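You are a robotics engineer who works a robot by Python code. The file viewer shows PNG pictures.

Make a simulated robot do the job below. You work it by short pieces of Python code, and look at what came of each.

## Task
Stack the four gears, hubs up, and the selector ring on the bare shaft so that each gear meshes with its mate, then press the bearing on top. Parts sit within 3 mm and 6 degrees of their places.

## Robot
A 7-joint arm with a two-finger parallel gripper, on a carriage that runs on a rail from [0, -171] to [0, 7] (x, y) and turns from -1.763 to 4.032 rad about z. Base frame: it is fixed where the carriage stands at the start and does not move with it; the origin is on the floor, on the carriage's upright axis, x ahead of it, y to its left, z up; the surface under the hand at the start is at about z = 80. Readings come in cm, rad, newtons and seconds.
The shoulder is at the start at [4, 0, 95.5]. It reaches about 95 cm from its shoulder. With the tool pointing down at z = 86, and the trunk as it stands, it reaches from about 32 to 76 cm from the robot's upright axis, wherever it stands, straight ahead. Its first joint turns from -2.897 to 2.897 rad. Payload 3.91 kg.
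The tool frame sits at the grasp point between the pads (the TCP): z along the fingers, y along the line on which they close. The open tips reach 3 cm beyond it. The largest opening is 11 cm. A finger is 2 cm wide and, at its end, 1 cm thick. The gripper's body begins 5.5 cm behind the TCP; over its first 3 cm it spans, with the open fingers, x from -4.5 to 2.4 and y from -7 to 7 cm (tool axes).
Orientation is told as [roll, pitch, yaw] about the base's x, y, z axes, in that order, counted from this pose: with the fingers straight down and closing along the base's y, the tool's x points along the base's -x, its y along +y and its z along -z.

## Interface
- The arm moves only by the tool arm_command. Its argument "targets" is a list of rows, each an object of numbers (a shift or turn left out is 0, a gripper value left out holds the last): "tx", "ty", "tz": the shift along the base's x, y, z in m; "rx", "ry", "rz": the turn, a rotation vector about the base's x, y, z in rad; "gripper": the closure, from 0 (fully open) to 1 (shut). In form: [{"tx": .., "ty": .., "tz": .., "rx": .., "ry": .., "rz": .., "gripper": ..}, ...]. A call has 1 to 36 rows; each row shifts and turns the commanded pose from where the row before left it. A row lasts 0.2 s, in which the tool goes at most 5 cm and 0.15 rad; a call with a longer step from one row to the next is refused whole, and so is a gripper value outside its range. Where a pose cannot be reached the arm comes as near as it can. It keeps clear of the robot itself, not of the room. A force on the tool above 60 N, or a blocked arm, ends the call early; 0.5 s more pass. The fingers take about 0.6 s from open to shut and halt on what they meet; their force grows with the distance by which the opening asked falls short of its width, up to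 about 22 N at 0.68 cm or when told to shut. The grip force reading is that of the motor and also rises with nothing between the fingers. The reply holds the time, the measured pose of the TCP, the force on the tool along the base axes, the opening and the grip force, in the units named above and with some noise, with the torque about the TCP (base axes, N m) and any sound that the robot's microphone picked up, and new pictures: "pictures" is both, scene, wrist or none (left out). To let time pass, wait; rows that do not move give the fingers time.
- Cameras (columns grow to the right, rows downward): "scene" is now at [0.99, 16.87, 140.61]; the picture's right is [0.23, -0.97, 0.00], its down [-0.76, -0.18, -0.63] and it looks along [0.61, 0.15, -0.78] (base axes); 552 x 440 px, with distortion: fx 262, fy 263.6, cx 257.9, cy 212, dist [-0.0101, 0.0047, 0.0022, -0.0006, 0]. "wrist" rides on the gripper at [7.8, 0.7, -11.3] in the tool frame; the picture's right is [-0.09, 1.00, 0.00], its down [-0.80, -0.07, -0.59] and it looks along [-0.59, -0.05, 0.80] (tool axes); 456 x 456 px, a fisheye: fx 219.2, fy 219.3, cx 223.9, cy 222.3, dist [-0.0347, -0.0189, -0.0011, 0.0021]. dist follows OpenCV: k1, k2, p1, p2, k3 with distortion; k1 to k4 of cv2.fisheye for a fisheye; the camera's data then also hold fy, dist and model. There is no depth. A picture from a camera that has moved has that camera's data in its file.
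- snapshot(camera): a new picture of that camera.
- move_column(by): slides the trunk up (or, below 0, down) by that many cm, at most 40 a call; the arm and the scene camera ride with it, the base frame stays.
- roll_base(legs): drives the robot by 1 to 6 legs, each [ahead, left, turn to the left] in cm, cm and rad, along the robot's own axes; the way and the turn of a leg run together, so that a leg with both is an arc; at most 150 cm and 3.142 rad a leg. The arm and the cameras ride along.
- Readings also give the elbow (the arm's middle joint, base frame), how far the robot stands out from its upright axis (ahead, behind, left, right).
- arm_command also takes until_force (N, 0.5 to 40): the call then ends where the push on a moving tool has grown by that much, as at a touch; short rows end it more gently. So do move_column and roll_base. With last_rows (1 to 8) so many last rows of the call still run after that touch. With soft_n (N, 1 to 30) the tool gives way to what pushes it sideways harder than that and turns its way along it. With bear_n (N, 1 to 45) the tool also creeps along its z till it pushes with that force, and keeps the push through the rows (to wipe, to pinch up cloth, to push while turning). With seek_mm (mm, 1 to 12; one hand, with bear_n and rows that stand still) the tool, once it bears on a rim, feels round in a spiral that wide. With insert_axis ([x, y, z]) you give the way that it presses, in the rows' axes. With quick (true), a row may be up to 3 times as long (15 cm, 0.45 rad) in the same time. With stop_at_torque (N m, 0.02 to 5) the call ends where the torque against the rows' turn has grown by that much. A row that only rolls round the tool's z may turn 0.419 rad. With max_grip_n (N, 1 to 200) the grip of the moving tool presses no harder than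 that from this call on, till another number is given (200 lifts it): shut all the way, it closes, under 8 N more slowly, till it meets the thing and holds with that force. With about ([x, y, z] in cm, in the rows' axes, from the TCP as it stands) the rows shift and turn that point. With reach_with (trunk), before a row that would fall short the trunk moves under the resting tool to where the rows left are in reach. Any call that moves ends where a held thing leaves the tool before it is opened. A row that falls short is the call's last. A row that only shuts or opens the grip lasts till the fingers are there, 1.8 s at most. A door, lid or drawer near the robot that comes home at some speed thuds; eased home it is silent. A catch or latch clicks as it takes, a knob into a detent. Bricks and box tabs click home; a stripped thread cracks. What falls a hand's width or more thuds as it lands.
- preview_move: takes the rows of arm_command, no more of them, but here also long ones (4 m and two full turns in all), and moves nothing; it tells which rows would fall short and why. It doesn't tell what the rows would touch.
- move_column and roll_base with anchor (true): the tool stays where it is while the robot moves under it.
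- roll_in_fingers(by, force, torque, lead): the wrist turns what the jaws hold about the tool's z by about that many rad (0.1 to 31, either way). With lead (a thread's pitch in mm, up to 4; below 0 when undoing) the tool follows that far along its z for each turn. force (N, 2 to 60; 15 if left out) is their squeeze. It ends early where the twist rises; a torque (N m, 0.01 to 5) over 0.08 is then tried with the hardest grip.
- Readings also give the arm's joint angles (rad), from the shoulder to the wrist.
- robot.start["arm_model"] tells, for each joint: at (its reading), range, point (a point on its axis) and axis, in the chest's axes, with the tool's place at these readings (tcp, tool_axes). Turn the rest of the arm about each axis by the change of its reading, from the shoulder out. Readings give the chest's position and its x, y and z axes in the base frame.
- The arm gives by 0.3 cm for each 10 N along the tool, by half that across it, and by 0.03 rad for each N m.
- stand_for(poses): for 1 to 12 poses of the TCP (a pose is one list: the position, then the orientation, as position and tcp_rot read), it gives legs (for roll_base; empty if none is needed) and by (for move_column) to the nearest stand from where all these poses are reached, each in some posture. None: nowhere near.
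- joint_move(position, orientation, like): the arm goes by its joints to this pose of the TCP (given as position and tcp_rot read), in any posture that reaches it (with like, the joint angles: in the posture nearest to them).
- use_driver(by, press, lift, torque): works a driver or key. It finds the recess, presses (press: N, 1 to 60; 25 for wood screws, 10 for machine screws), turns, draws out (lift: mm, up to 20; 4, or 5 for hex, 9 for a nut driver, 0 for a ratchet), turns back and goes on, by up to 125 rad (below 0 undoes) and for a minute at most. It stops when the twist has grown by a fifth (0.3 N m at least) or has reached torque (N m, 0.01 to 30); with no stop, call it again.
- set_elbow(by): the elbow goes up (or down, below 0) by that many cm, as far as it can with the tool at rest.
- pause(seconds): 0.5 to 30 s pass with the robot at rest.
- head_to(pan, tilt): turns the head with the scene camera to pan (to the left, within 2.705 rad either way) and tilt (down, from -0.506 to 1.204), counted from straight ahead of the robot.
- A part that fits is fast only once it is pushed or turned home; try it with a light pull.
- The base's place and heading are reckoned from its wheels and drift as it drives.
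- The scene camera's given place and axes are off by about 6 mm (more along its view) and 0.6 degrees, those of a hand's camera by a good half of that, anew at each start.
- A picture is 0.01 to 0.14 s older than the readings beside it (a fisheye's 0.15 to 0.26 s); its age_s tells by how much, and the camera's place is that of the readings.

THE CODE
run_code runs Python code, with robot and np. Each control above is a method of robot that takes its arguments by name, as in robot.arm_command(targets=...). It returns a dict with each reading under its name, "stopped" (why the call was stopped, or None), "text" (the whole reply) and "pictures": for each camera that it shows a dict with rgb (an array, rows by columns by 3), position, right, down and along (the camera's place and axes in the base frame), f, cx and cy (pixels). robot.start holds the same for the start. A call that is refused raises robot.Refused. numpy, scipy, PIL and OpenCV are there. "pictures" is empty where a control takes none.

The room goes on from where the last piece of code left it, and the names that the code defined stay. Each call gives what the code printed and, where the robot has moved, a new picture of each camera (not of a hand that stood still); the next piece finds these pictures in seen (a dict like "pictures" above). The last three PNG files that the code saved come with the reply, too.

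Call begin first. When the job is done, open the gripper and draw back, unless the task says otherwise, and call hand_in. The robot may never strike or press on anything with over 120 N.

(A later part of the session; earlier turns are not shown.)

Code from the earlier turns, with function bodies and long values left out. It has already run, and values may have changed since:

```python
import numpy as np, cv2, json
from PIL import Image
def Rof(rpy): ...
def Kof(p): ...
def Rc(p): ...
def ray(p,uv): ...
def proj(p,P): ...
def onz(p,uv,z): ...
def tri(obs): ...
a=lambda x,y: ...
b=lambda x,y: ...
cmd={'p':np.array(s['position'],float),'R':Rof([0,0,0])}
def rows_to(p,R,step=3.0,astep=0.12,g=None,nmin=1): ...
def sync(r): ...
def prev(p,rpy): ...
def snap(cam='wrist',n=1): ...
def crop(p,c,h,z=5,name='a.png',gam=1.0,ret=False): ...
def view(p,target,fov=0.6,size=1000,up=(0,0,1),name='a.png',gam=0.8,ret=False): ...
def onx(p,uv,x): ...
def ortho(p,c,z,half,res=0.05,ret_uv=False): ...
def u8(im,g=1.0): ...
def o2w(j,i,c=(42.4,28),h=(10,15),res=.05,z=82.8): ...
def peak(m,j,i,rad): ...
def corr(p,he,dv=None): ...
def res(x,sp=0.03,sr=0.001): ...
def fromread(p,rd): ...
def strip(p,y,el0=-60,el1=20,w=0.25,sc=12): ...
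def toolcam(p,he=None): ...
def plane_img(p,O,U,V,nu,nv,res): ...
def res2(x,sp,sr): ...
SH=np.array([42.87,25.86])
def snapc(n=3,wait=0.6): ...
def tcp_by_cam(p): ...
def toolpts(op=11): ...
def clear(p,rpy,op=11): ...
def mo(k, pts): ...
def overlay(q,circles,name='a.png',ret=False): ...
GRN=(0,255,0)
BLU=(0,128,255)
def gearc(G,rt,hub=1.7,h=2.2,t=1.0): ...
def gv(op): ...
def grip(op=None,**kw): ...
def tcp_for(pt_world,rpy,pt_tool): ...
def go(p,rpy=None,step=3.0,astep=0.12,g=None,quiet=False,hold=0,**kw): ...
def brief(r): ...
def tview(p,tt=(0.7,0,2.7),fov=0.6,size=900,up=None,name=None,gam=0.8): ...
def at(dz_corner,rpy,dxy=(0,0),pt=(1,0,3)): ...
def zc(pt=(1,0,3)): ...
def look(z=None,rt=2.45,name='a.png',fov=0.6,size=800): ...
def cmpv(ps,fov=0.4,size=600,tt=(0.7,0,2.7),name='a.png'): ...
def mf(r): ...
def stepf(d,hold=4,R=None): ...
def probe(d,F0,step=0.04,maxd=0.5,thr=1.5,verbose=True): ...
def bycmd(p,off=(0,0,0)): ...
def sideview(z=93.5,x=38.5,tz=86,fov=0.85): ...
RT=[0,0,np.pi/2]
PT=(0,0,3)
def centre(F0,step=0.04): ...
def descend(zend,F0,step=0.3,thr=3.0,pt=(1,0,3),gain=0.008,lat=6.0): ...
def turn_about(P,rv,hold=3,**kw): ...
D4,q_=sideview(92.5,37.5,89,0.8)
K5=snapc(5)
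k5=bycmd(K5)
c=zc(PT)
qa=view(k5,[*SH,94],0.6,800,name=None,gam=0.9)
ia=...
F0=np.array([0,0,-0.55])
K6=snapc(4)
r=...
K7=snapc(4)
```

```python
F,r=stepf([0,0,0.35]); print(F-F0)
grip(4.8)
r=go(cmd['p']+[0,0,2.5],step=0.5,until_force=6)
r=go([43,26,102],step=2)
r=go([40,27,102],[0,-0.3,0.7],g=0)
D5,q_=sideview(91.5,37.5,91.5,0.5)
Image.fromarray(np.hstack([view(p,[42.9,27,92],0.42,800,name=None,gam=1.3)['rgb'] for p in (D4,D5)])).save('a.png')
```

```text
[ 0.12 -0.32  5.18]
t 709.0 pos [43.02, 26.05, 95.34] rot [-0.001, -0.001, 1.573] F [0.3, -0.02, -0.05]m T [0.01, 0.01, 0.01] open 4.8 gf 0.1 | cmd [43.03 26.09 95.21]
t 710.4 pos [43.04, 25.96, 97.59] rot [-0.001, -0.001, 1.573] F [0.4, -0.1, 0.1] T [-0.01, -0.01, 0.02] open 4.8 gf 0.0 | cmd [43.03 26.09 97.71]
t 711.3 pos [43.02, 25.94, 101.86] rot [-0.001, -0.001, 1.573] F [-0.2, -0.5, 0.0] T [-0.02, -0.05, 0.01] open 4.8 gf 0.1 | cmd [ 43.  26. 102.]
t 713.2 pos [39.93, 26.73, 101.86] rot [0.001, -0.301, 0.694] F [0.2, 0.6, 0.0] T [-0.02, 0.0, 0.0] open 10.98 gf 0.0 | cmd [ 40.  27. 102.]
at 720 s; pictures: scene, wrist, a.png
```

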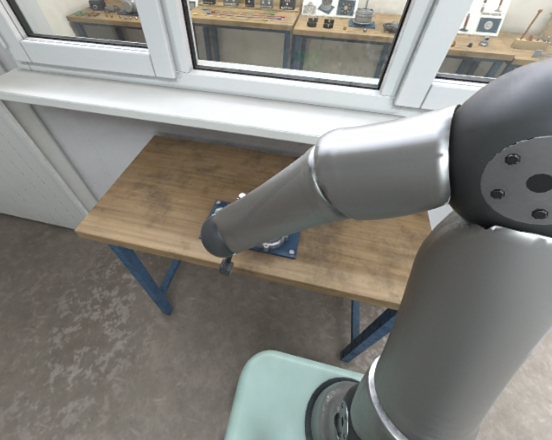

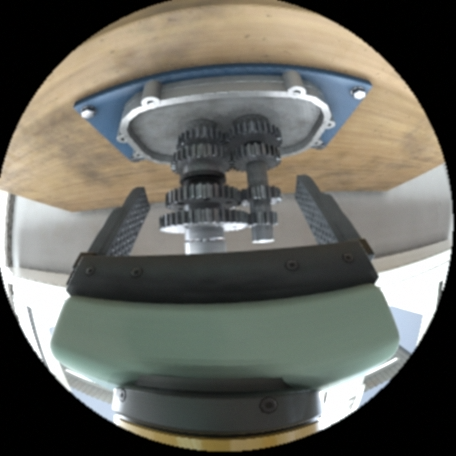

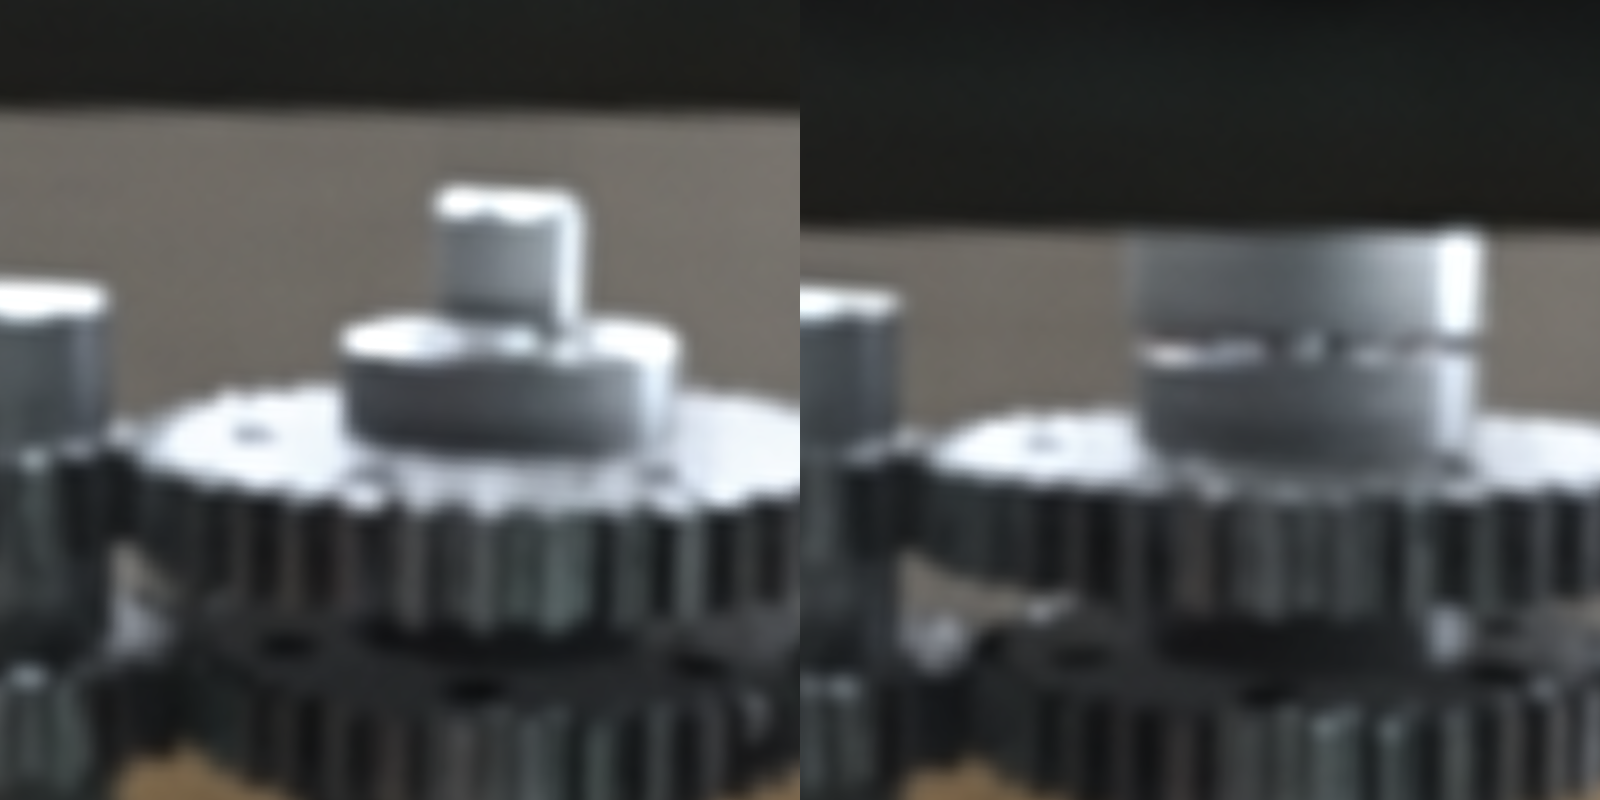

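```python
rv=[0,-0.95,0]
clear([36.5,27,92.5],rv); prev([36.5,27,92.5],rv)
r=go([36.5,27,92.5],rv,step=1,astep=0.06,until_force=5); print(r['elbow'],r['joint angles'])
D6=snapc(6)
def face(p,name=None,z=92.5,y=26,hw=3,hh=2,res=0.005,gam=1.3):
    im=u8(plane_img(p,(42.9,y+hw,z+hh),(0,-1,0),(0,0,-1),int(2*hw/res),int(2*hh/res),res),gam).copy()
    for k in range(int(2*hh/0.1)+1):
        yy_=int(round(k*0.1/res)); cv2.line(im,(0,yy_),(25 if k%5==0 else 10,yy_),(255,0,0),1)
    if name: Image.fromarray(im).save(name)
    return im
_=face(bycmd(D6),'a.png')
```

```text
{'body': {}, 'wrist': {}, 'cam': {}, 'fing': {'shaft': 4.5, 'lay': 2.3}}
every row is in reach
t 721.1 pos [36.53, 26.83, 92.2] rot [-0.006, -0.944, 0.005] F [-0.5, 0.0, 0.1] T [0.0, 0.01, 0.0] open 10.98 gf 0.1 | cmd [36.5 27.  92.5]
[14.34, 4.21, 132.18] [-0.11, 0.236, 0.995, 2.445, -1.67, 0.969, 2.403]
at 722 s; pictures: scene, wrist, a.png
```

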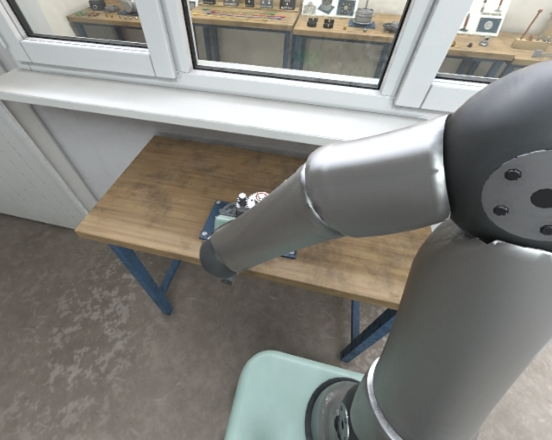

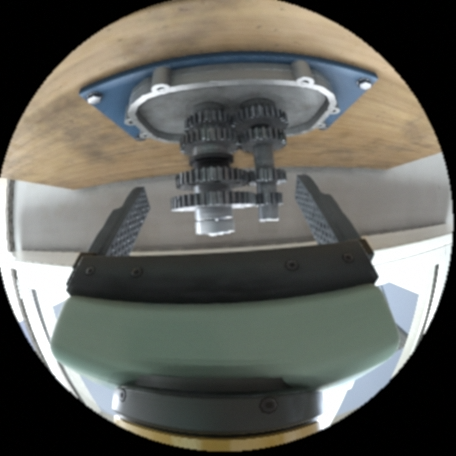

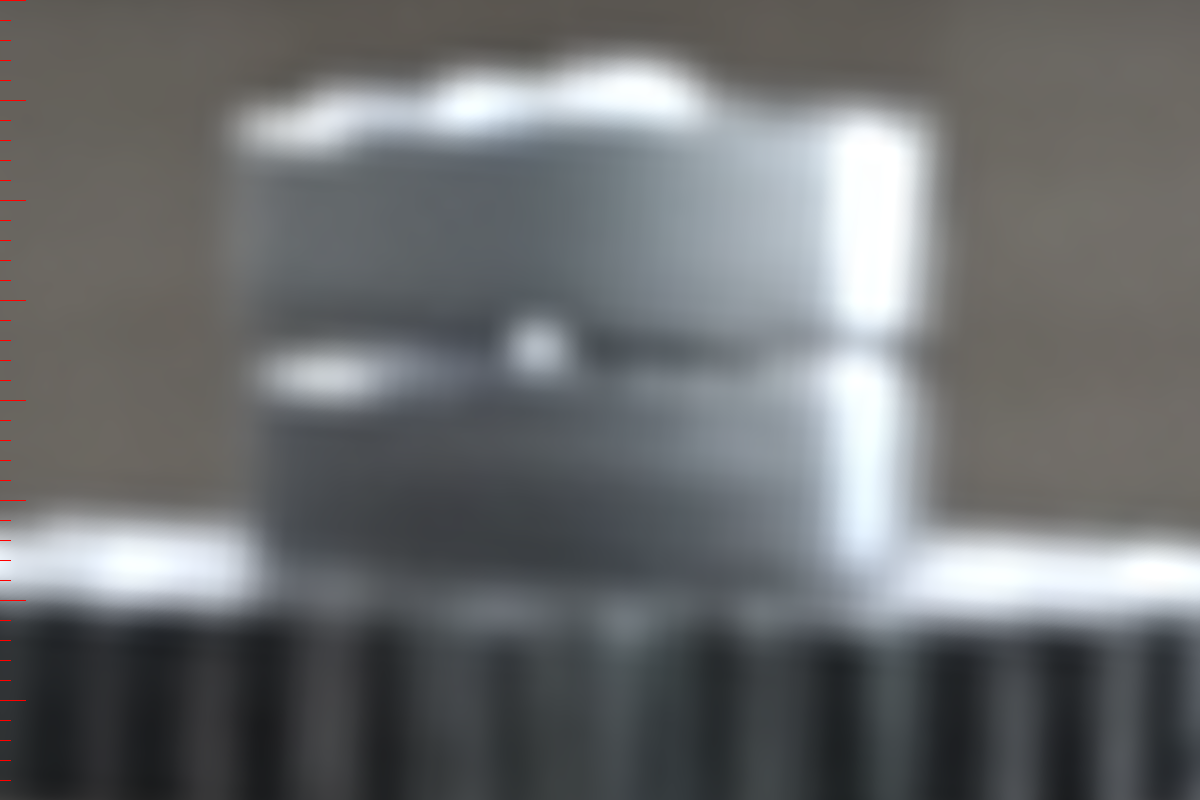

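```python
r=go([36.5,27,102],rv,step=2,quiet=True)
r=go([41,26,103],[0,0,0.7],g=gv(1.85))
r=go([43.03,26.08,100],RT); print(r['elbow'],r['joint angles'])
r=go([43.03,26.08,97.5],step=0.6,hold=5); F0=mf(r)
L0=snapc(4); l0=bycmd(L0)
Image.fromarray(u8(ortho(l0,(43.03,26.08),93.7,3,0.0075),0.9)).save('a.png')
```

```text
t 725.7 pos [40.95, 25.91, 102.92] rot [0.002, -0.001, 0.697] F [0.0, 0.8, -0.8] T [-0.02, -0.01, -0.01] open 1.8 gf 0.0 | cmd [ 41.  26. 103.]
t 727.6 pos [42.98, 26.11, 99.86] rot [-0.002, 0.0, 1.57] F [0.4, 0.2, -0.4] T [-0.03, -0.02, 0.02] open 1.8 gf 0.1 | cmd [ 43.03  26.08 100.  ]
[17.17, 3.3, 131.32] [-0.075, 0.276, 0.616, 1.761, -0.173, 1.155, -0.827]
t 729.6 pos [43.06, 26.04, 97.43] rot [-0.002, 0.0, 1.57] F [-0.11, -0.25, 0.03]m T [0.0, -0.02, 0.02] open 1.8 gf 0.2 | cmd [43.03 26.08 97.5 ]
at 730 s; pictures: scene, wrist, a.png
```

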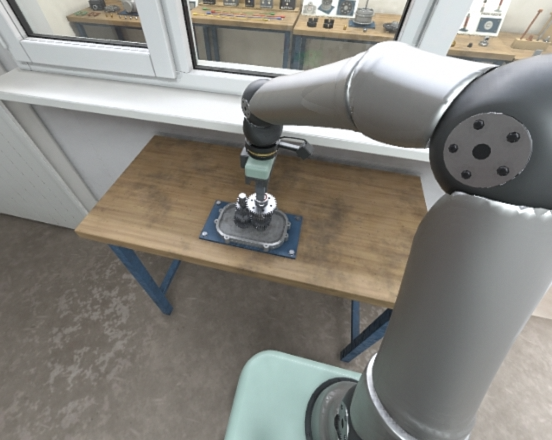

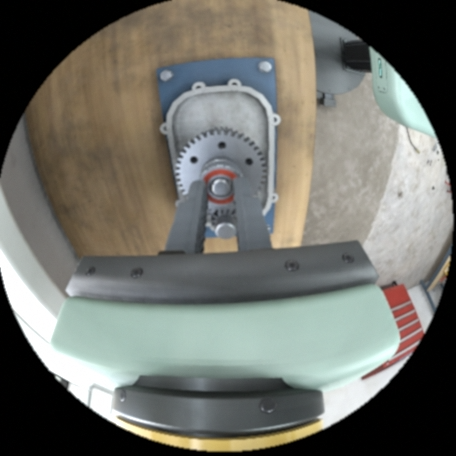

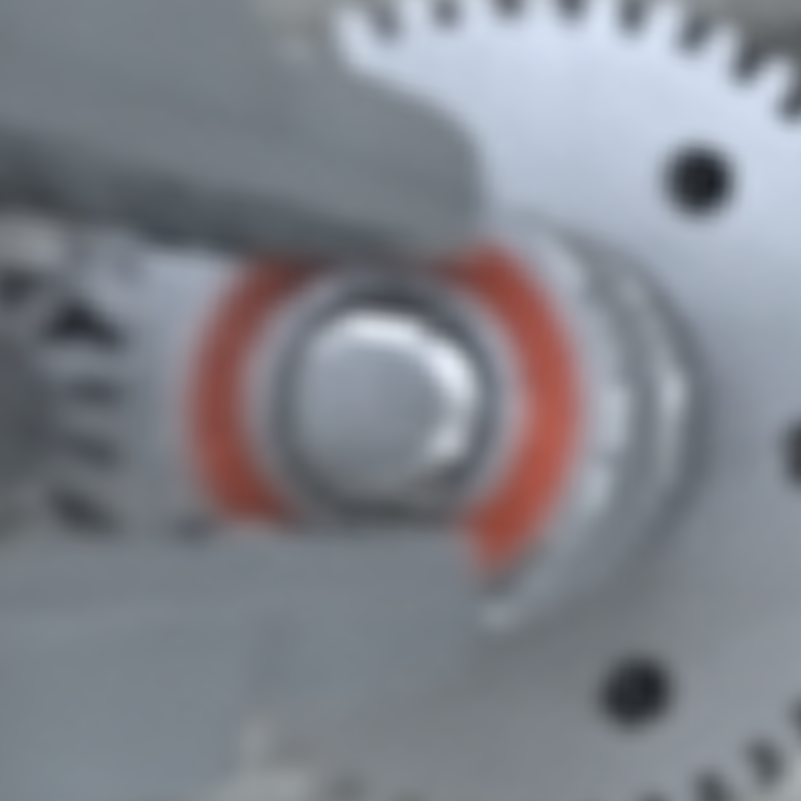

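```python
stepf([-0.04,0.07,-0.5])
KN=('t','position','tcp_rot','force','ft_torque','opening','grip_force','joint angles','elbow','trunk travel left (down, up)','robot x, y, heading','stands out','chest position','chest axes','head pan, tilt','mean force',"joints allow a turn about the tool's z of")
PL=[]
for i in range(26):
    F,r=stepf([0,0,-0.1],hold=4); PL.append((zc(PT)[2],F[2],r['position'][2]))
    print(zc(PT).round(2),(F-F0).round(1),r['position'],r['ft_torque'],r['opening'],[l for l in r['text'].split('\n') if l.split(':')[0] not in KN])
    if F[2]>42 or r['stopped'] or np.linalg.norm(F[:2])>12: break
L1=snapc(4,wait=1.5); brief(L1['rd'])
Image.fromarray(tview(L1,tt=(0,0,3),fov=0.5,size=800,up=(-1,0,0),gam=1)['rgb']).save('a.png')
```

```text
[42.99 26.15 93.9 ] [ 0.4  0.5 -0. ] [43.05, 25.91, 96.78] [0.03, -0.02, 0.04] 1.8 []
[42.99 26.15 93.8 ] [0.4 0.2 2.4] [43.05, 25.91, 96.76] [-0.03, 0.06, 0.01] 1.8 []
[42.99 26.15 93.7 ] [2.2 1.1 4.9] [43.02, 25.91, 96.76] [-0.01, -0.01, -0.01] 1.77 []
[42.99 26.15 93.6 ] [2.6 0.7 7.2] [43.02, 25.91, 96.76] [-0.05, 0.03, 0.05] 1.76 []
[42.99 26.15 93.5 ] [ 0.9 -0.3 10.2] [43.05, 25.9, 96.76] [-0.03, 0.11, 0.08] 1.79 []
[42.99 26.15 93.4 ] [ 0.3 -0.4 12.5] [43.05, 25.9, 96.76] [-0.05, 0.14, 0.06] 1.82 []
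[42.99 26.15 93.3 ] [ 0.4 -0.2 14.7] [43.05, 25.9, 96.76] [-0.05, 0.16, 0.06] 1.82 []
[42.99 26.15 93.2 ] [ 0.2 -0.8 17.3] [43.05, 25.9, 96.76] [-0.06, 0.17, 0.06] 1.82 []
[42.99 26.15 93.1 ] [ 0.4 -0.6 19.2] [43.05, 25.9, 96.76] [-0.08, 0.21, 0.01] 1.82 []
[42.99 26.15 93.  ] [ 2.5 -0.4 21.7] [43.03, 25.89, 96.76] [-0.07, 0.23, 0.02] 1.77 []
[42.99 26.15 92.9 ] [ 2.5 -2.2 24. ] [43.03, 25.9, 96.76] [-0.13, 0.27, 0.04] 1.78 []
[42.99 26.15 92.8 ] [ 2.6 -2.4 25.9] [43.03, 25.9, 96.76] [-0.17, 0.26, 0.03] 1.78 []
[42.99 26.15 92.7 ] [ 3.  -2.6 28.6] [43.03, 25.9, 96.76] [-0.13, 0.29, 0.06] 1.78 []
[42.99 26.15 92.6 ] [ 0.1 -3.7 30.6] [43.03, 25.9, 96.76] [-0.12, 0.34, 0.03] 1.78 []
[42.99 26.15 92.5 ] [ 0.2 -4.  33.2] [43.04, 25.9, 96.76] [-0.14, 0.32, 0.03] 1.78 []
[42.99 26.15 92.4 ] [ 0.3 -3.8 35.5] [43.05, 25.9, 96.76] [-0.17, 0.29, 0.0] 1.78 []
[42.99 26.15 92.3 ] [ 0.  -4.1 37.9] [43.05, 25.9, 96.76] [-0.19, 0.39, -0.01] 1.78 []
[42.99 26.15 92.2 ] [-0.1 -4.2 40.1] [43.06, 25.9, 96.76] [-0.19, 0.34, 0.02] 1.78 []
[42.99 26.15 92.1 ] [ 2.3 -3.3 42.2] [43.06, 25.9, 96.76] [-0.18, 0.4, 0.06] 1.78 []
t 753.7 pos [43.06, 25.9, 96.76] rot [-0.002, 0.0, 1.57] F [2.62, -3.61, 42.17]m T [-0.18, 0.41, 0.04] open 1.78 gf 0.0 | cmd [42.99 26.15 95.1 ]
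at 754 s; pictures: scene, wrist, a.png
```

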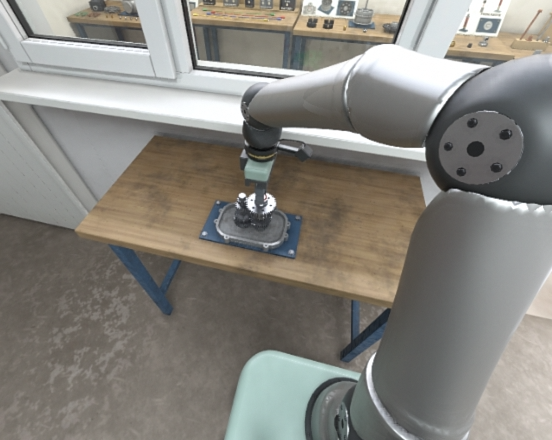

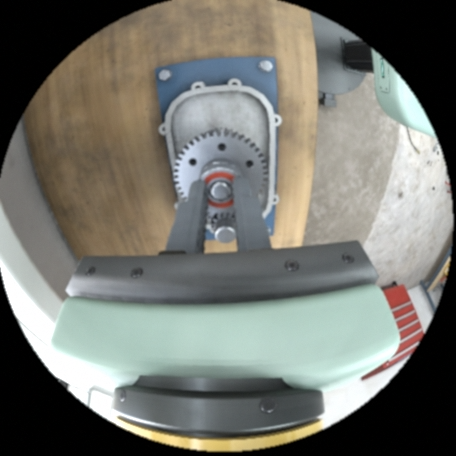

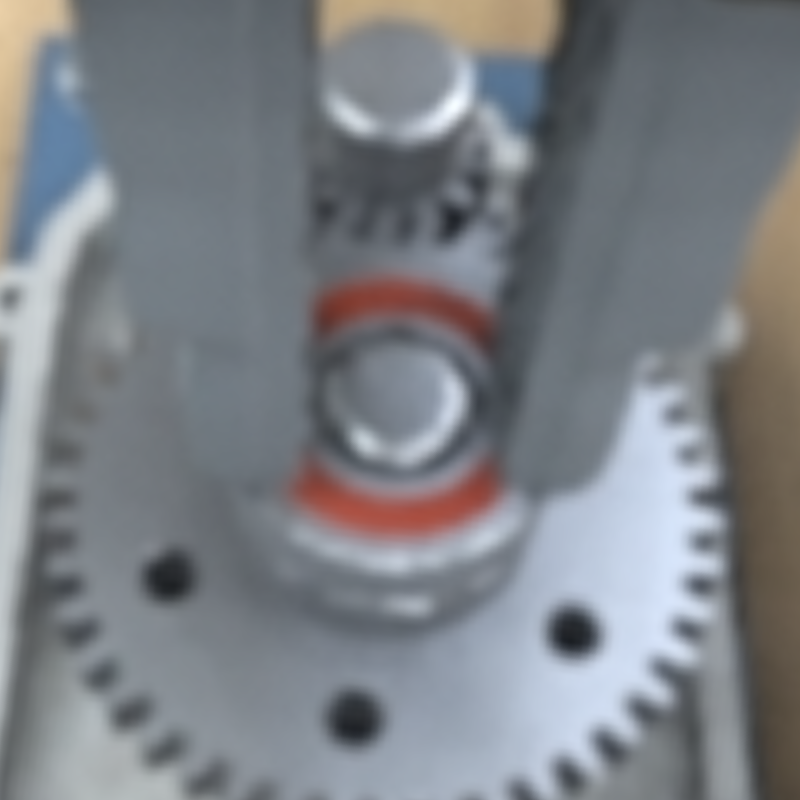

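```python
r=go(cmd['p']+[0,0,2.0],step=0.25,hold=3)
r=go([43.0,26.1,99],step=1,quiet=True)
RZ=[0,0,0]
r=go([43.0,26.1,99],RZ); 
r=go([43.0,26.1,97.4],step=0.6,hold=5); F0=mf(r)
L2=snapc(4)
Image.fromarray(u8(ortho(bycmd(L2),(43.0,26.1),93.8,3,0.0075),0.9)).save('a.png')
```

```text
t 756.0 pos [43.05, 26.02, 97.08] rot [-0.002, 0.0, 1.57] F [-0.04, -0.12, -0.05]m T [0.03, 0.02, 0.02] open 1.79 gf 0.2 | cmd [42.99 26.15 97.1 ]
t 760.0 pos [42.91, 25.96, 98.91] rot [-0.002, 0.003, -0.006] F [0.1, -0.2, -0.1] T [0.02, 0.02, 0.0] open 1.79 gf 0.1 | cmd [43.  26.1 99. ]
t 761.6 pos [42.93, 26.03, 97.17] rot [-0.006, 0.003, -0.001] F [-0.21, 0.05, -0.09]m T [0.03, 0.0, 0.0] open 1.79 gf 0.1 | cmd [43.  26.1 97.4]
at 762 s; pictures: scene, wrist, a.png
```

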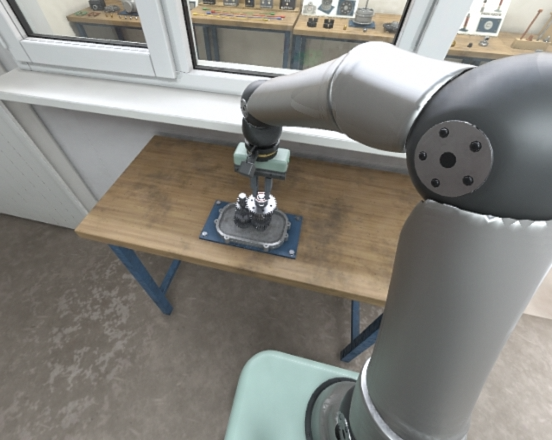

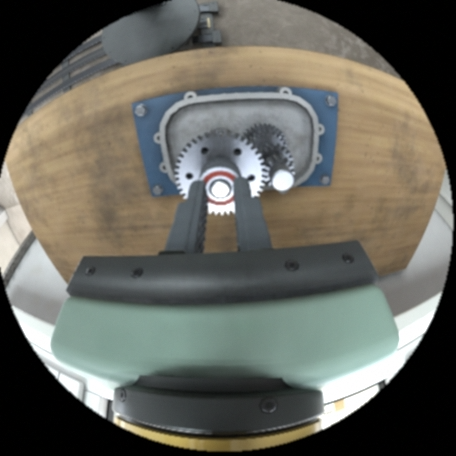

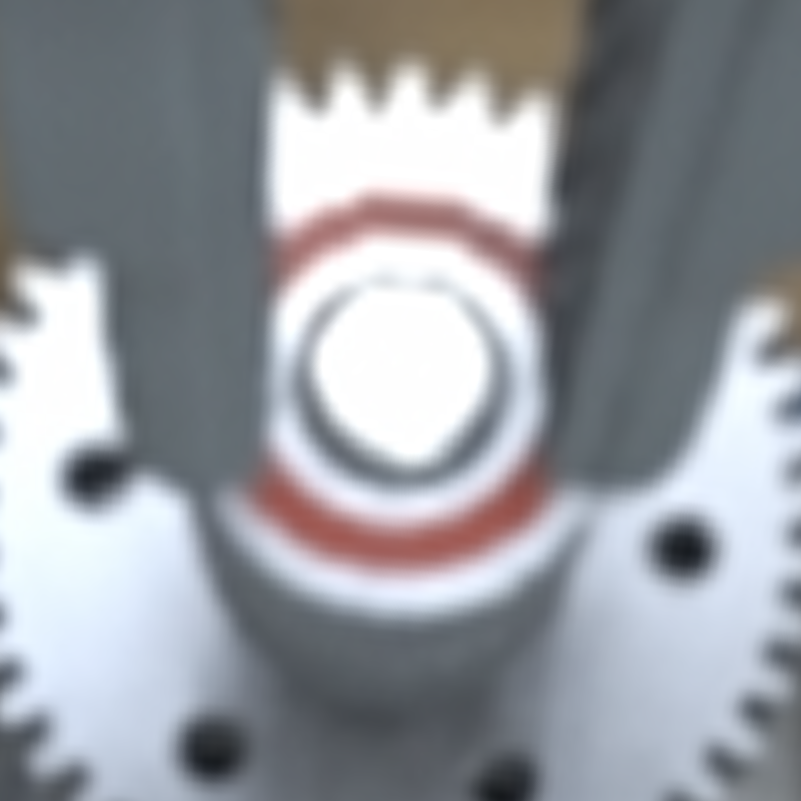

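```python
stepf([0.1,-0.02,-0.3])
for i in range(26):
    F,r=stepf([0,0,-0.1 if i<5 else -0.15],hold=4)
    print(zc(PT).round(2),(F-F0).round(1),r['position'],r['ft_torque'],r['opening'],[l for l in r['text'].split('\n') if l.split(':')[0] not in KN])
    if F[2]>41 or r['stopped'] or np.linalg.norm(F[:2])>12: break
r=robot.pause(seconds=1.5); brief(r)
r=go([cmd['p'][0],cmd['p'][1],97.5],step=0.25,hold=3)
r=go([43,26.1,102],step=1.5,quiet=True)
r=go([36.5,27,102],rv,g=0,quiet=True)
r=go([36.5,27,92.5],rv,step=1,until_force=5)
D7=snapc(6)
Image.fromarray(np.hstack([face(bycmd(p),hw=2.5,res=0.00625) for p in (D6,D7)])).save('a.png')
q_=view(D7,[42.9,28,88.5],0.8,1000,name='b.png')
```

```text
[43.1  26.08 94.  ] [ 0.3 -0.2 -0.2] [43.02, 25.98, 96.65] [0.01, 0.0, 0.01] 1.79 []
[43.1  26.08 93.9 ] [0.1 0.1 1.8] [43.02, 25.98, 96.61] [0.02, -0.01, 0.0] 1.79 []
[43.1  26.08 93.8 ] [ 0.5 -1.8  3.3] [43.02, 26.01, 96.61] [-0.02, -0.02, -0.01] 1.81 []
[43.1  26.08 93.7 ] [ 0.4 -0.8  4.9] [43.02, 25.99, 96.61] [0.06, -0.05, 0.02] 1.8 []
[43.1  26.08 93.6 ] [2.3 0.4 7.3] [43.01, 25.98, 96.61] [0.04, 0.0, 0.03] 1.8 []
[43.1  26.08 93.45] [ 2.4 -2.   9.5] [43.01, 25.99, 96.61] [0.02, -0.03, 0.01] 1.8 []
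[43.1  26.08 93.3 ] [ 2.  -0.1 14.3] [43.01, 25.98, 96.61] [0.01, 0.05, 0.0] 1.8 []
[43.1  26.08 93.15] [ 2.  -0.1 16.3] [43.01, 25.98, 96.61] [0.0, 0.05, 0.01] 1.8 []
[43.1  26.08 93.  ] [ 1.8 -0.6 18.7] [43.01, 25.98, 96.61] [0.02, 0.07, -0.03] 1.8 []
[43.1  26.08 92.85] [-0.9 -1.3 23.4] [43.01, 25.99, 96.61] [-0.05, 0.12, 0.01] 1.8 []
[43.1  26.08 92.7 ] [ 1.2 -0.6 25.4] [43.0, 25.98, 96.61] [-0.03, 0.17, 0.0] 1.8 []
[43.1  26.08 92.55] [-1.  -4.  30.4] [43.01, 25.99, 96.61] [-0.08, 0.17, 0.01] 1.8 []
[43.1  26.08 92.4 ] [-1.2 -2.6 34.3] [43.01, 25.99, 96.61] [-0.07, 0.17, 0.0] 1.8 []
[43.1  26.08 92.25] [-1.2 -2.4 36.5] [43.01, 25.99, 96.61] [-0.07, 0.23, 0.0] 1.8 []
[43.1  26.08 92.1 ] [-1.3 -2.5 39. ] [43.01, 25.99, 96.61] [-0.09, 0.21, 0.01] 1.8 []
[43.1  26.08 91.95] [-1.5 -2.5 43.1] [43.0, 25.99, 96.61] [-0.11, 0.24, -0.02] 1.8 []
t 782.4 pos [43.01, 26.0, 96.61] rot [-0.002, -0.003, -0.003] F [-1.88, -2.63, 43.1]m T [-0.11, 0.25, 0.03] open 1.8 gf 0.1 | cmd [43.1  26.08 94.95]
t 785.3 pos [42.91, 25.96, 97.28] rot [-0.004, 0.002, -0.001] F [-0.34, 0.27, -0.25]m T [-0.01, 0.0, -0.01] open 1.82 gf 0.0 | cmd [43.1  26.08 97.5 ]
t 792.9 pos [36.6, 26.84, 92.28] rot [-0.005, -0.948, 0.003] F [0.6, 0.1, 1.2] T [0.0, 0.01, 0.0] open 10.98 gf 0.0 | cmd [36.5 27.  92.5]
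at 793 s; pictures: scene, wrist, a.png, b.png
```

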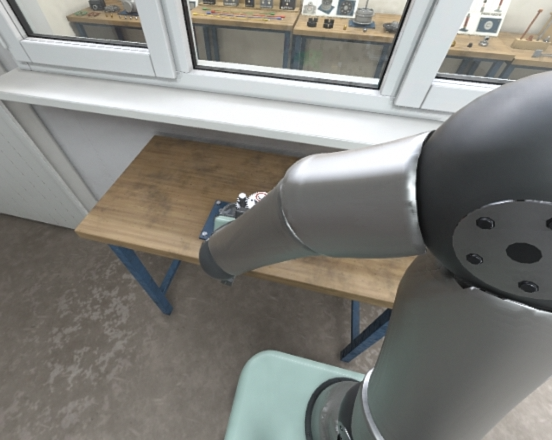

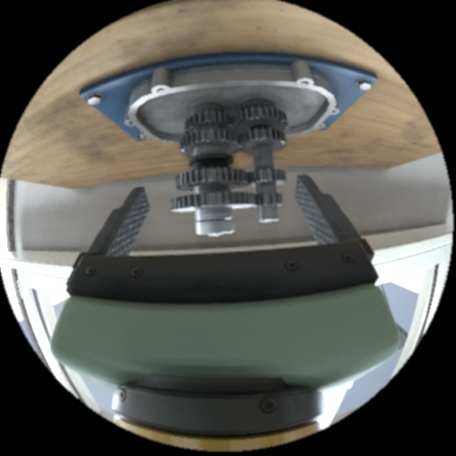

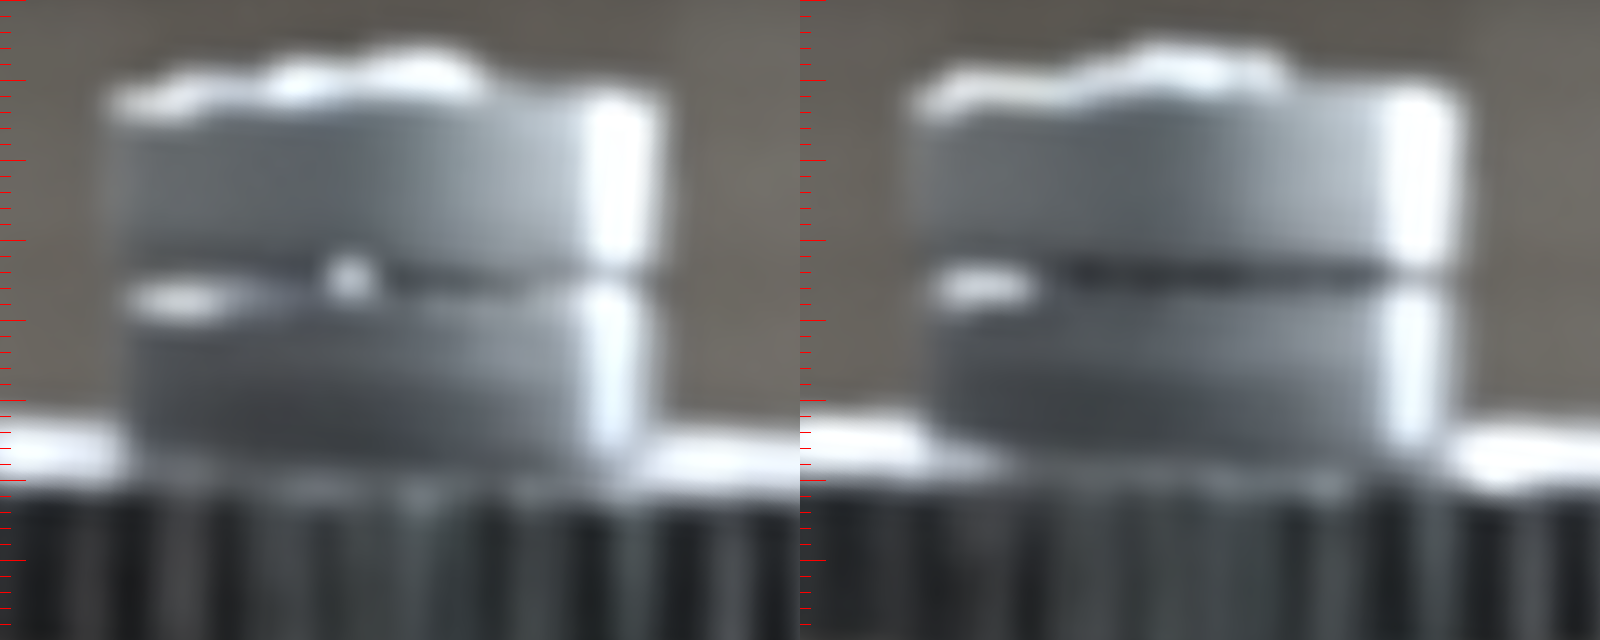

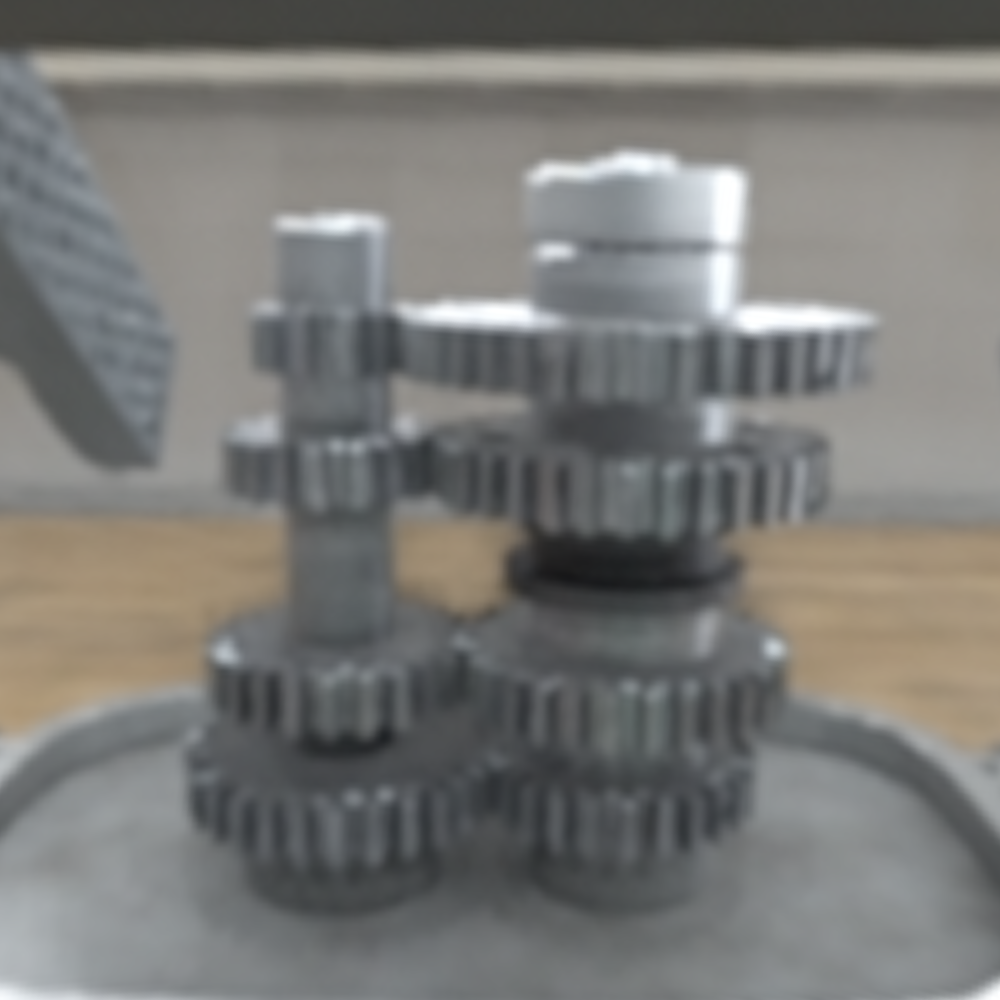

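```python
r=go([36.5,27,102],rv,step=2,quiet=True)
r=go([41,26,103],[0,0,0.7],g=gv(4.8),quiet=True)
r=go([43.03,26.08,99.5],RT)
r=go([43.03,26.08,97.3],step=0.6,hold=5); F0=mf(r)
ok=descend(92.95,F0,0.3,2.0,PT)
M0=snapc(3)
r=grip(); F,r=stepf([0,0,0]); print('gripped',F-F0)
for i in range(3):
    if np.linalg.norm((F-F0)[:2])<1: break
    F,r=stepf(np.r_[(F-F0)[:2]*0.01,0]); print('ease',F-F0)
M1=snapc(3); up=0
for i in range(7):
    F,r=stepf([0,0,0.05],hold=5); up+=0.05; print(round(up,2),(F-F0).round(1),r['position'])
    if (F-F0)[2]<-3: break
M2=snapc(3)
Image.fromarray(np.hstack([tview(p,tt=(0,0,2.7),fov=0.5,size=800,up=(-1,0,0),gam=1)['rgb'] for p in (M1,M2)])).save('a.png')
```

```text
t 799.2 pos [42.99, 26.04, 99.3] rot [0.003, -0.002, 1.573] F [-0.9, 0.4, -0.4] T [0.0, -0.02, -0.02] open 4.77 gf 0.1 | cmd [43.03 26.08 99.5 ]
t 801.0 pos [42.96, 26.02, 97.15] rot [0.003, -0.001, 1.57] F [0.06, -0.22, -0.45]m T [0.01, -0.01, -0.02] open 4.77 gf 0.0 | cmd [43.03 26.08 97.3 ]
  pt [43.03 26.08 94.  ] dF [-0.   0.1  0.2] T [0.01, 0.03, 0.0] 4.77
  pt [43.03 26.08 93.7 ] dF [0.1 0.4 0.3] T [0.02, 0.01, -0.01] 4.77
  pt [43.03 26.08 93.4 ] dF [-0.3  0.1  0.3] T [-0.03, 0.02, 0.01] 4.77
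  pt [43.03 26.08 93.1 ] dF [-0.4  0.2 -0.1] T [-0.01, -0.01, 0.01] 4.77
  pt [43.03 26.08 92.95] dF [-0.1  0.4  0.4] T [-0.01, 0.02, 0.01] 4.77
t 807.1 pos [42.99, 25.97, 95.8] rot [0.003, -0.001, 1.57] F [0.41, -0.02, -0.13]m T [0.02, 0.01, 0.0] open 3.37 gf 22.1 | cmd [43.03 26.08 95.95]
gripped [-0.1   0.26  0.54]
0.05 [2.9 1.4 0.4] [42.98, 25.96, 95.8]
0.1 [2.8 1.1 0.6] [42.98, 25.96, 95.8]
0.15 [-0.2  0.1 -2.5] [42.99, 25.97, 95.8]
0.2 [-0.4  0.2 -2.6] [42.99, 25.97, 95.8]
0.25 [-0.1 -0.  -2.4] [42.99, 25.97, 95.8]
0.3 [ 0.  -2.5 -5.2] [42.99, 25.97, 95.8]
at 817 s; pictures: scene, wrist, a.png
```

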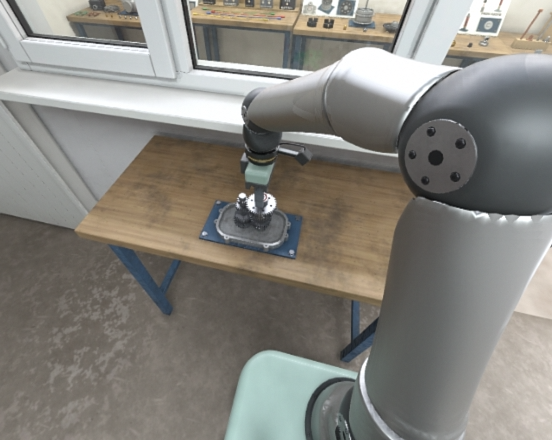

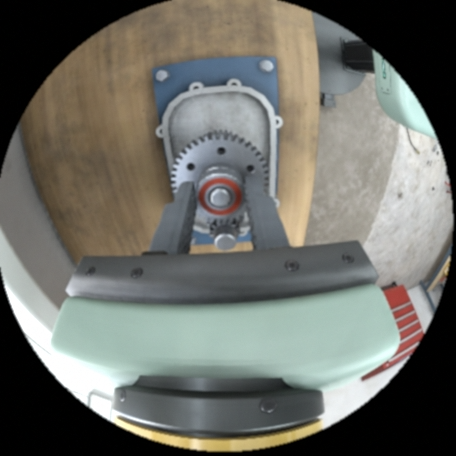

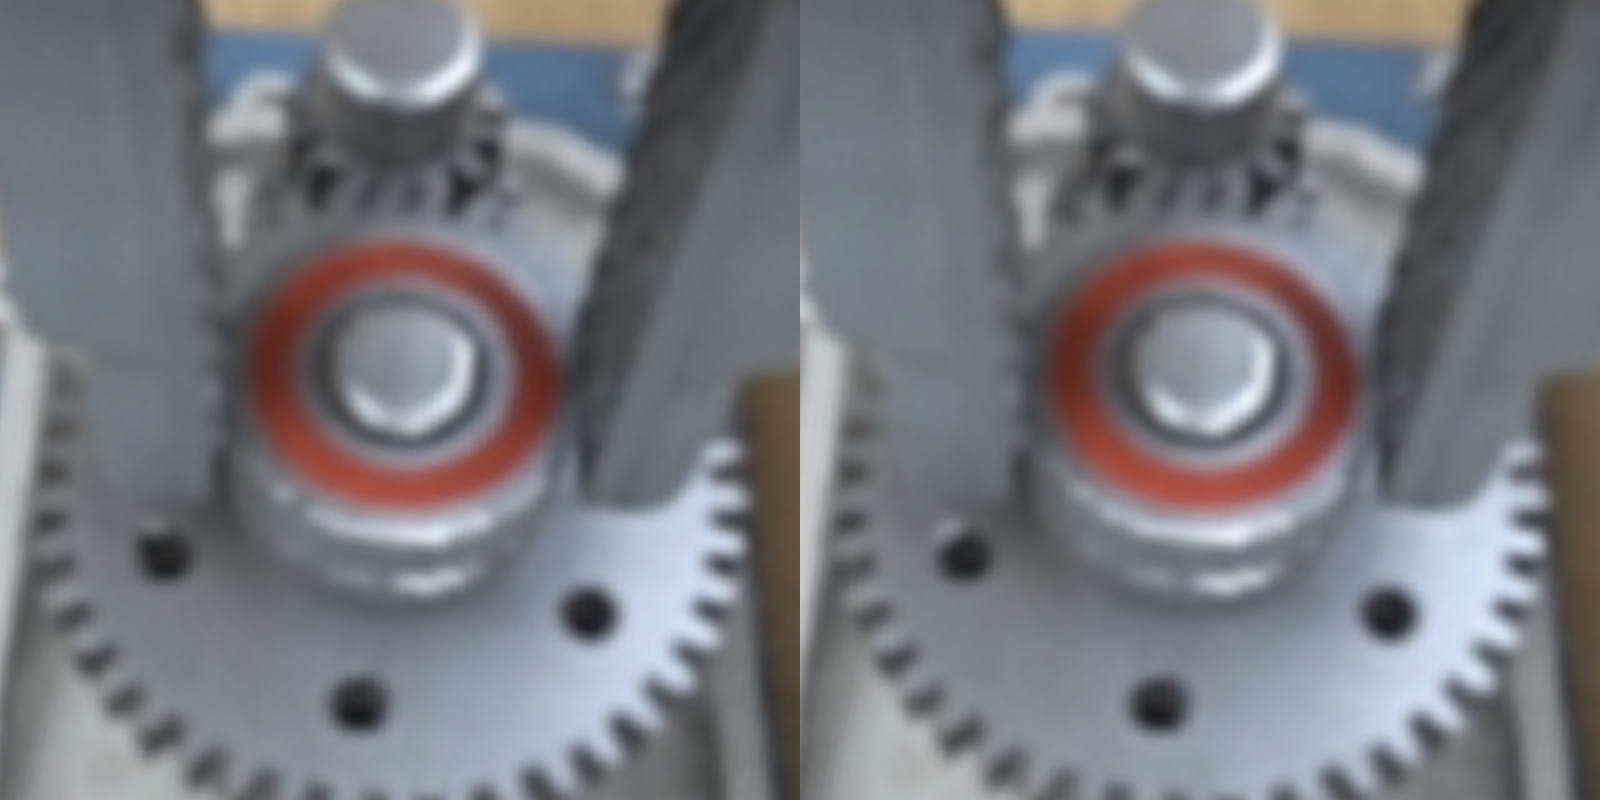

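```python
F,r=stepf([0,0,-0.3],hold=4); print(F-F0)
grip(5.5)
r=go(cmd['p']+[0,0,2.5],step=0.5,until_force=6)
r=go([43,26,102],step=2,g=0,quiet=True)
r=go([40,27,102],[0,-0.3,0.7],quiet=True)
r=go([36.5,27,102],rv,quiet=True)
r=go([36.5,27,92.5],rv,step=1,until_force=5)
D8=snapc(6); q_=view(D8,[42.9,28,88.5],0.8,1000,name='a.png')
r=go([36.5,27,104],rv,step=2,quiet=True)
r=go([38.9,23.7,117],[0,0,0],hold=3); print(r['elbow'])
r=robot.pause(seconds=2); brief(r)
p=snap('scene',3); crop(p,(260,215),(150,85),5,'b.png',0.9)
```

```text
[ 2.29 -2.21  1.72]
t 819.3 pos [42.8, 26.06, 95.77] rot [0.001, -0.001, 1.57] F [0.52, -0.65, 0.07]m T [0.0, -0.03, 0.02] open 5.47 gf 0.0 | cmd [43.03 26.08 95.95]
t 820.7 pos [42.87, 25.95, 98.34] rot [0.001, -0.001, 1.57] F [-0.3, -0.2, 0.6] T [0.0, -0.02, -0.01] open 5.47 gf 0.0 | cmd [43.03 26.08 98.45]
t 829.9 pos [36.18, 26.87, 92.41] rot [-0.009, -0.949, 0.005] F [0.3, 0.0, 0.5] T [-0.01, -0.01, -0.03] open 11.03 gf 0.0 | cmd [36.5 27.  92.5]
t 834.4 pos [38.65, 23.28, 116.83] rot [-0.002, 0.001, 0.001] F [-0.15, -0.33, 0.3]m T [0.01, -0.02, 0.0] open 11.03 gf 0.1 | cmd [ 38.9  23.7 117. ]
[9.57, 2.73, 133.5]
t 836.4 pos [38.65, 23.28, 116.83] rot [-0.002, 0.001, 0.001] F [0.02, 0.05, 0.15]m T [-0.03, -0.02, -0.02] open 11.03 gf 0.2 | cmd [ 38.9  23.7 117. ]
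b.png origin 110 130 zoom 5
at 836 s; pictures: scene, wrist, a.png, b.png
```

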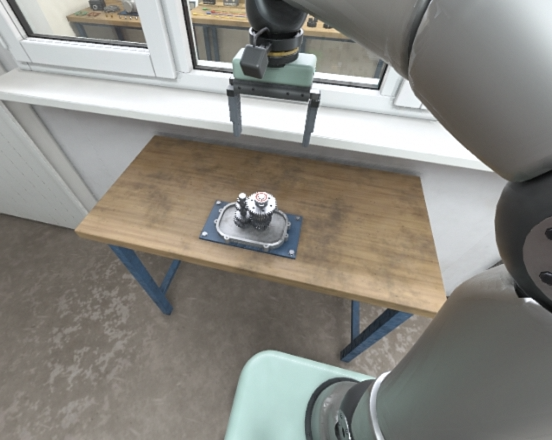

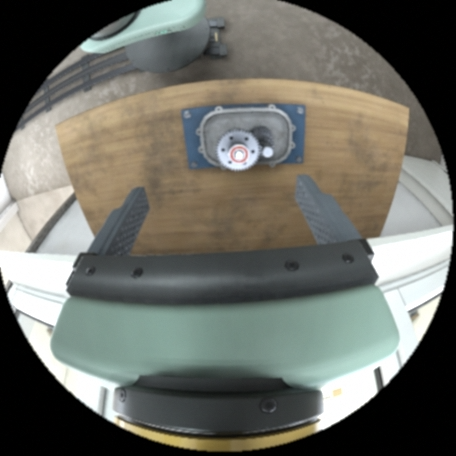

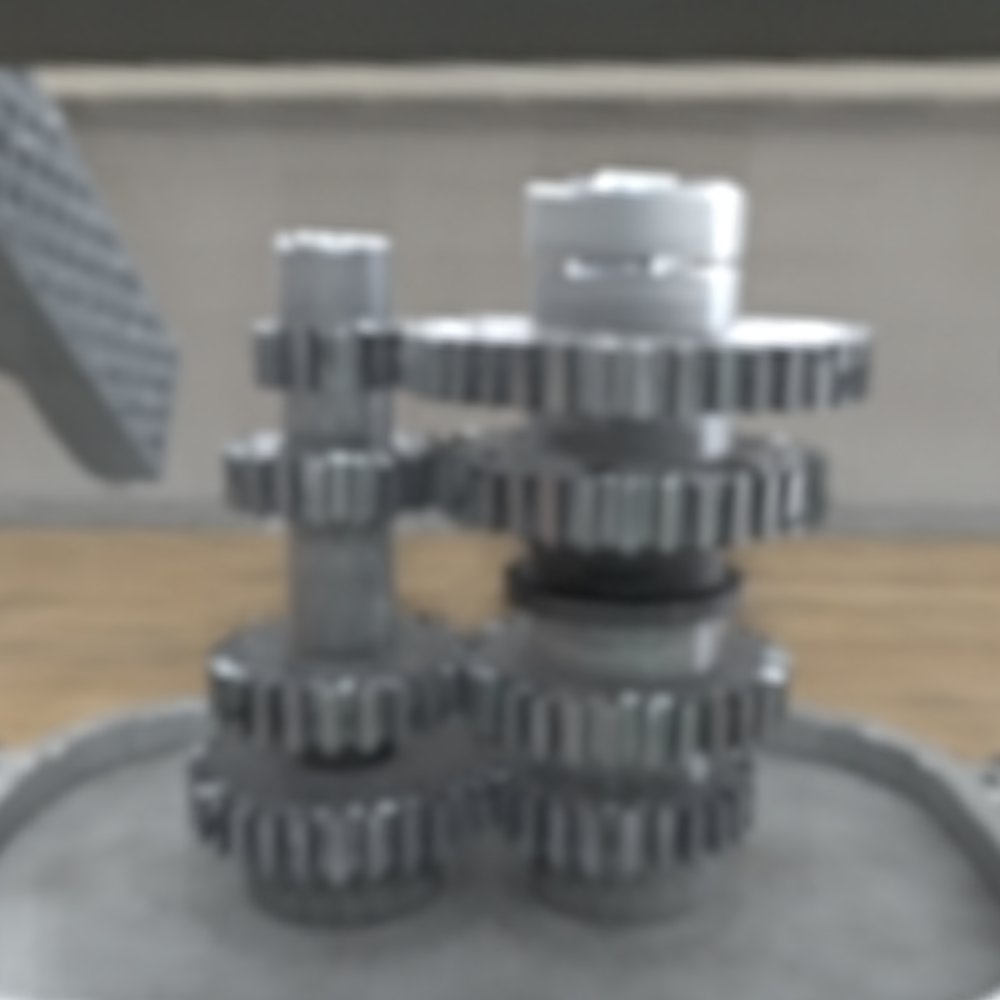

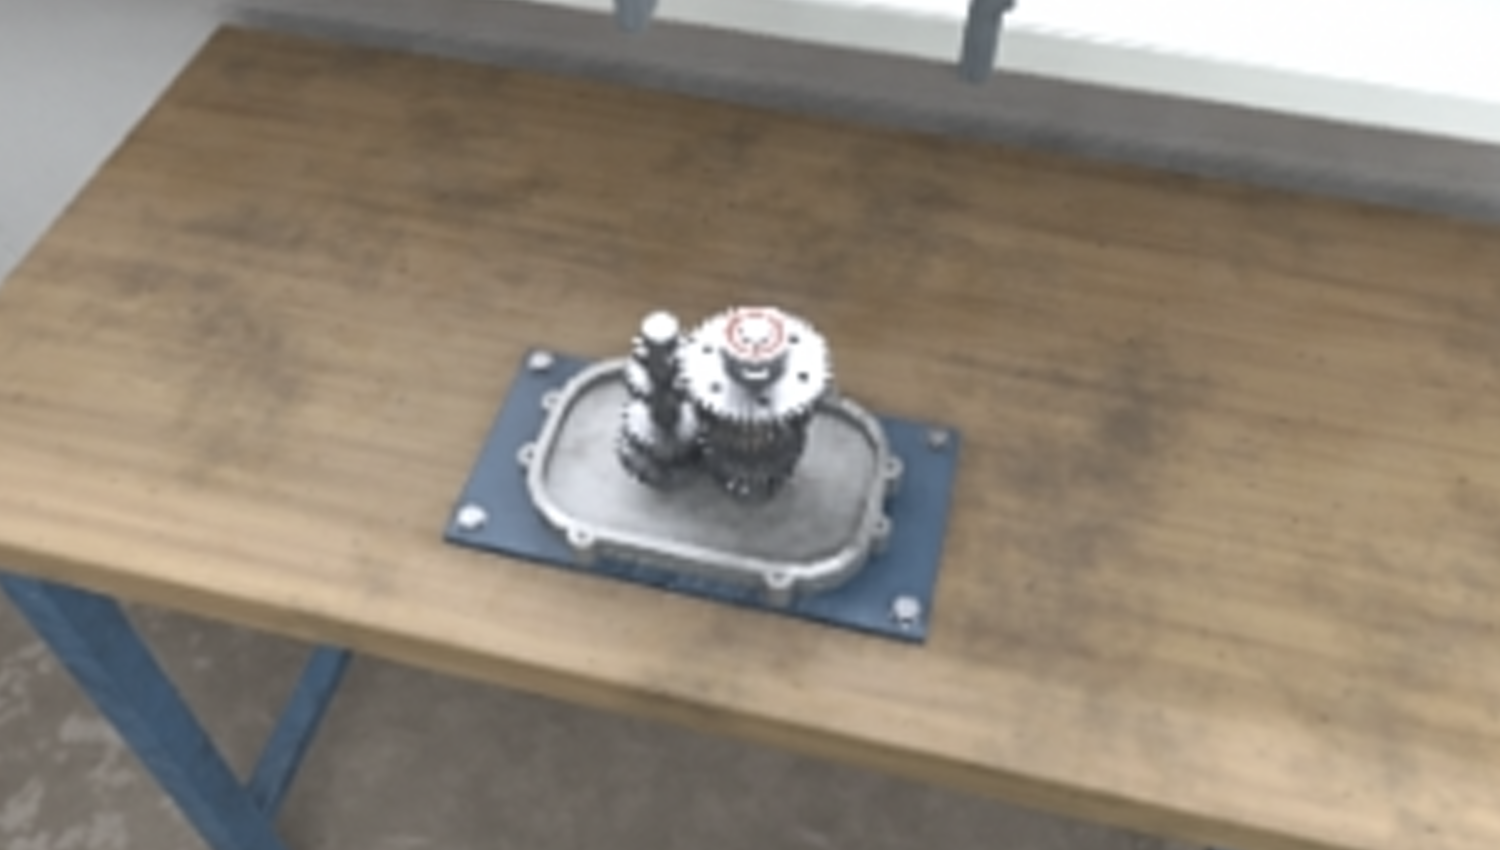

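Request:
hand_in()

```text
Handed in.
```

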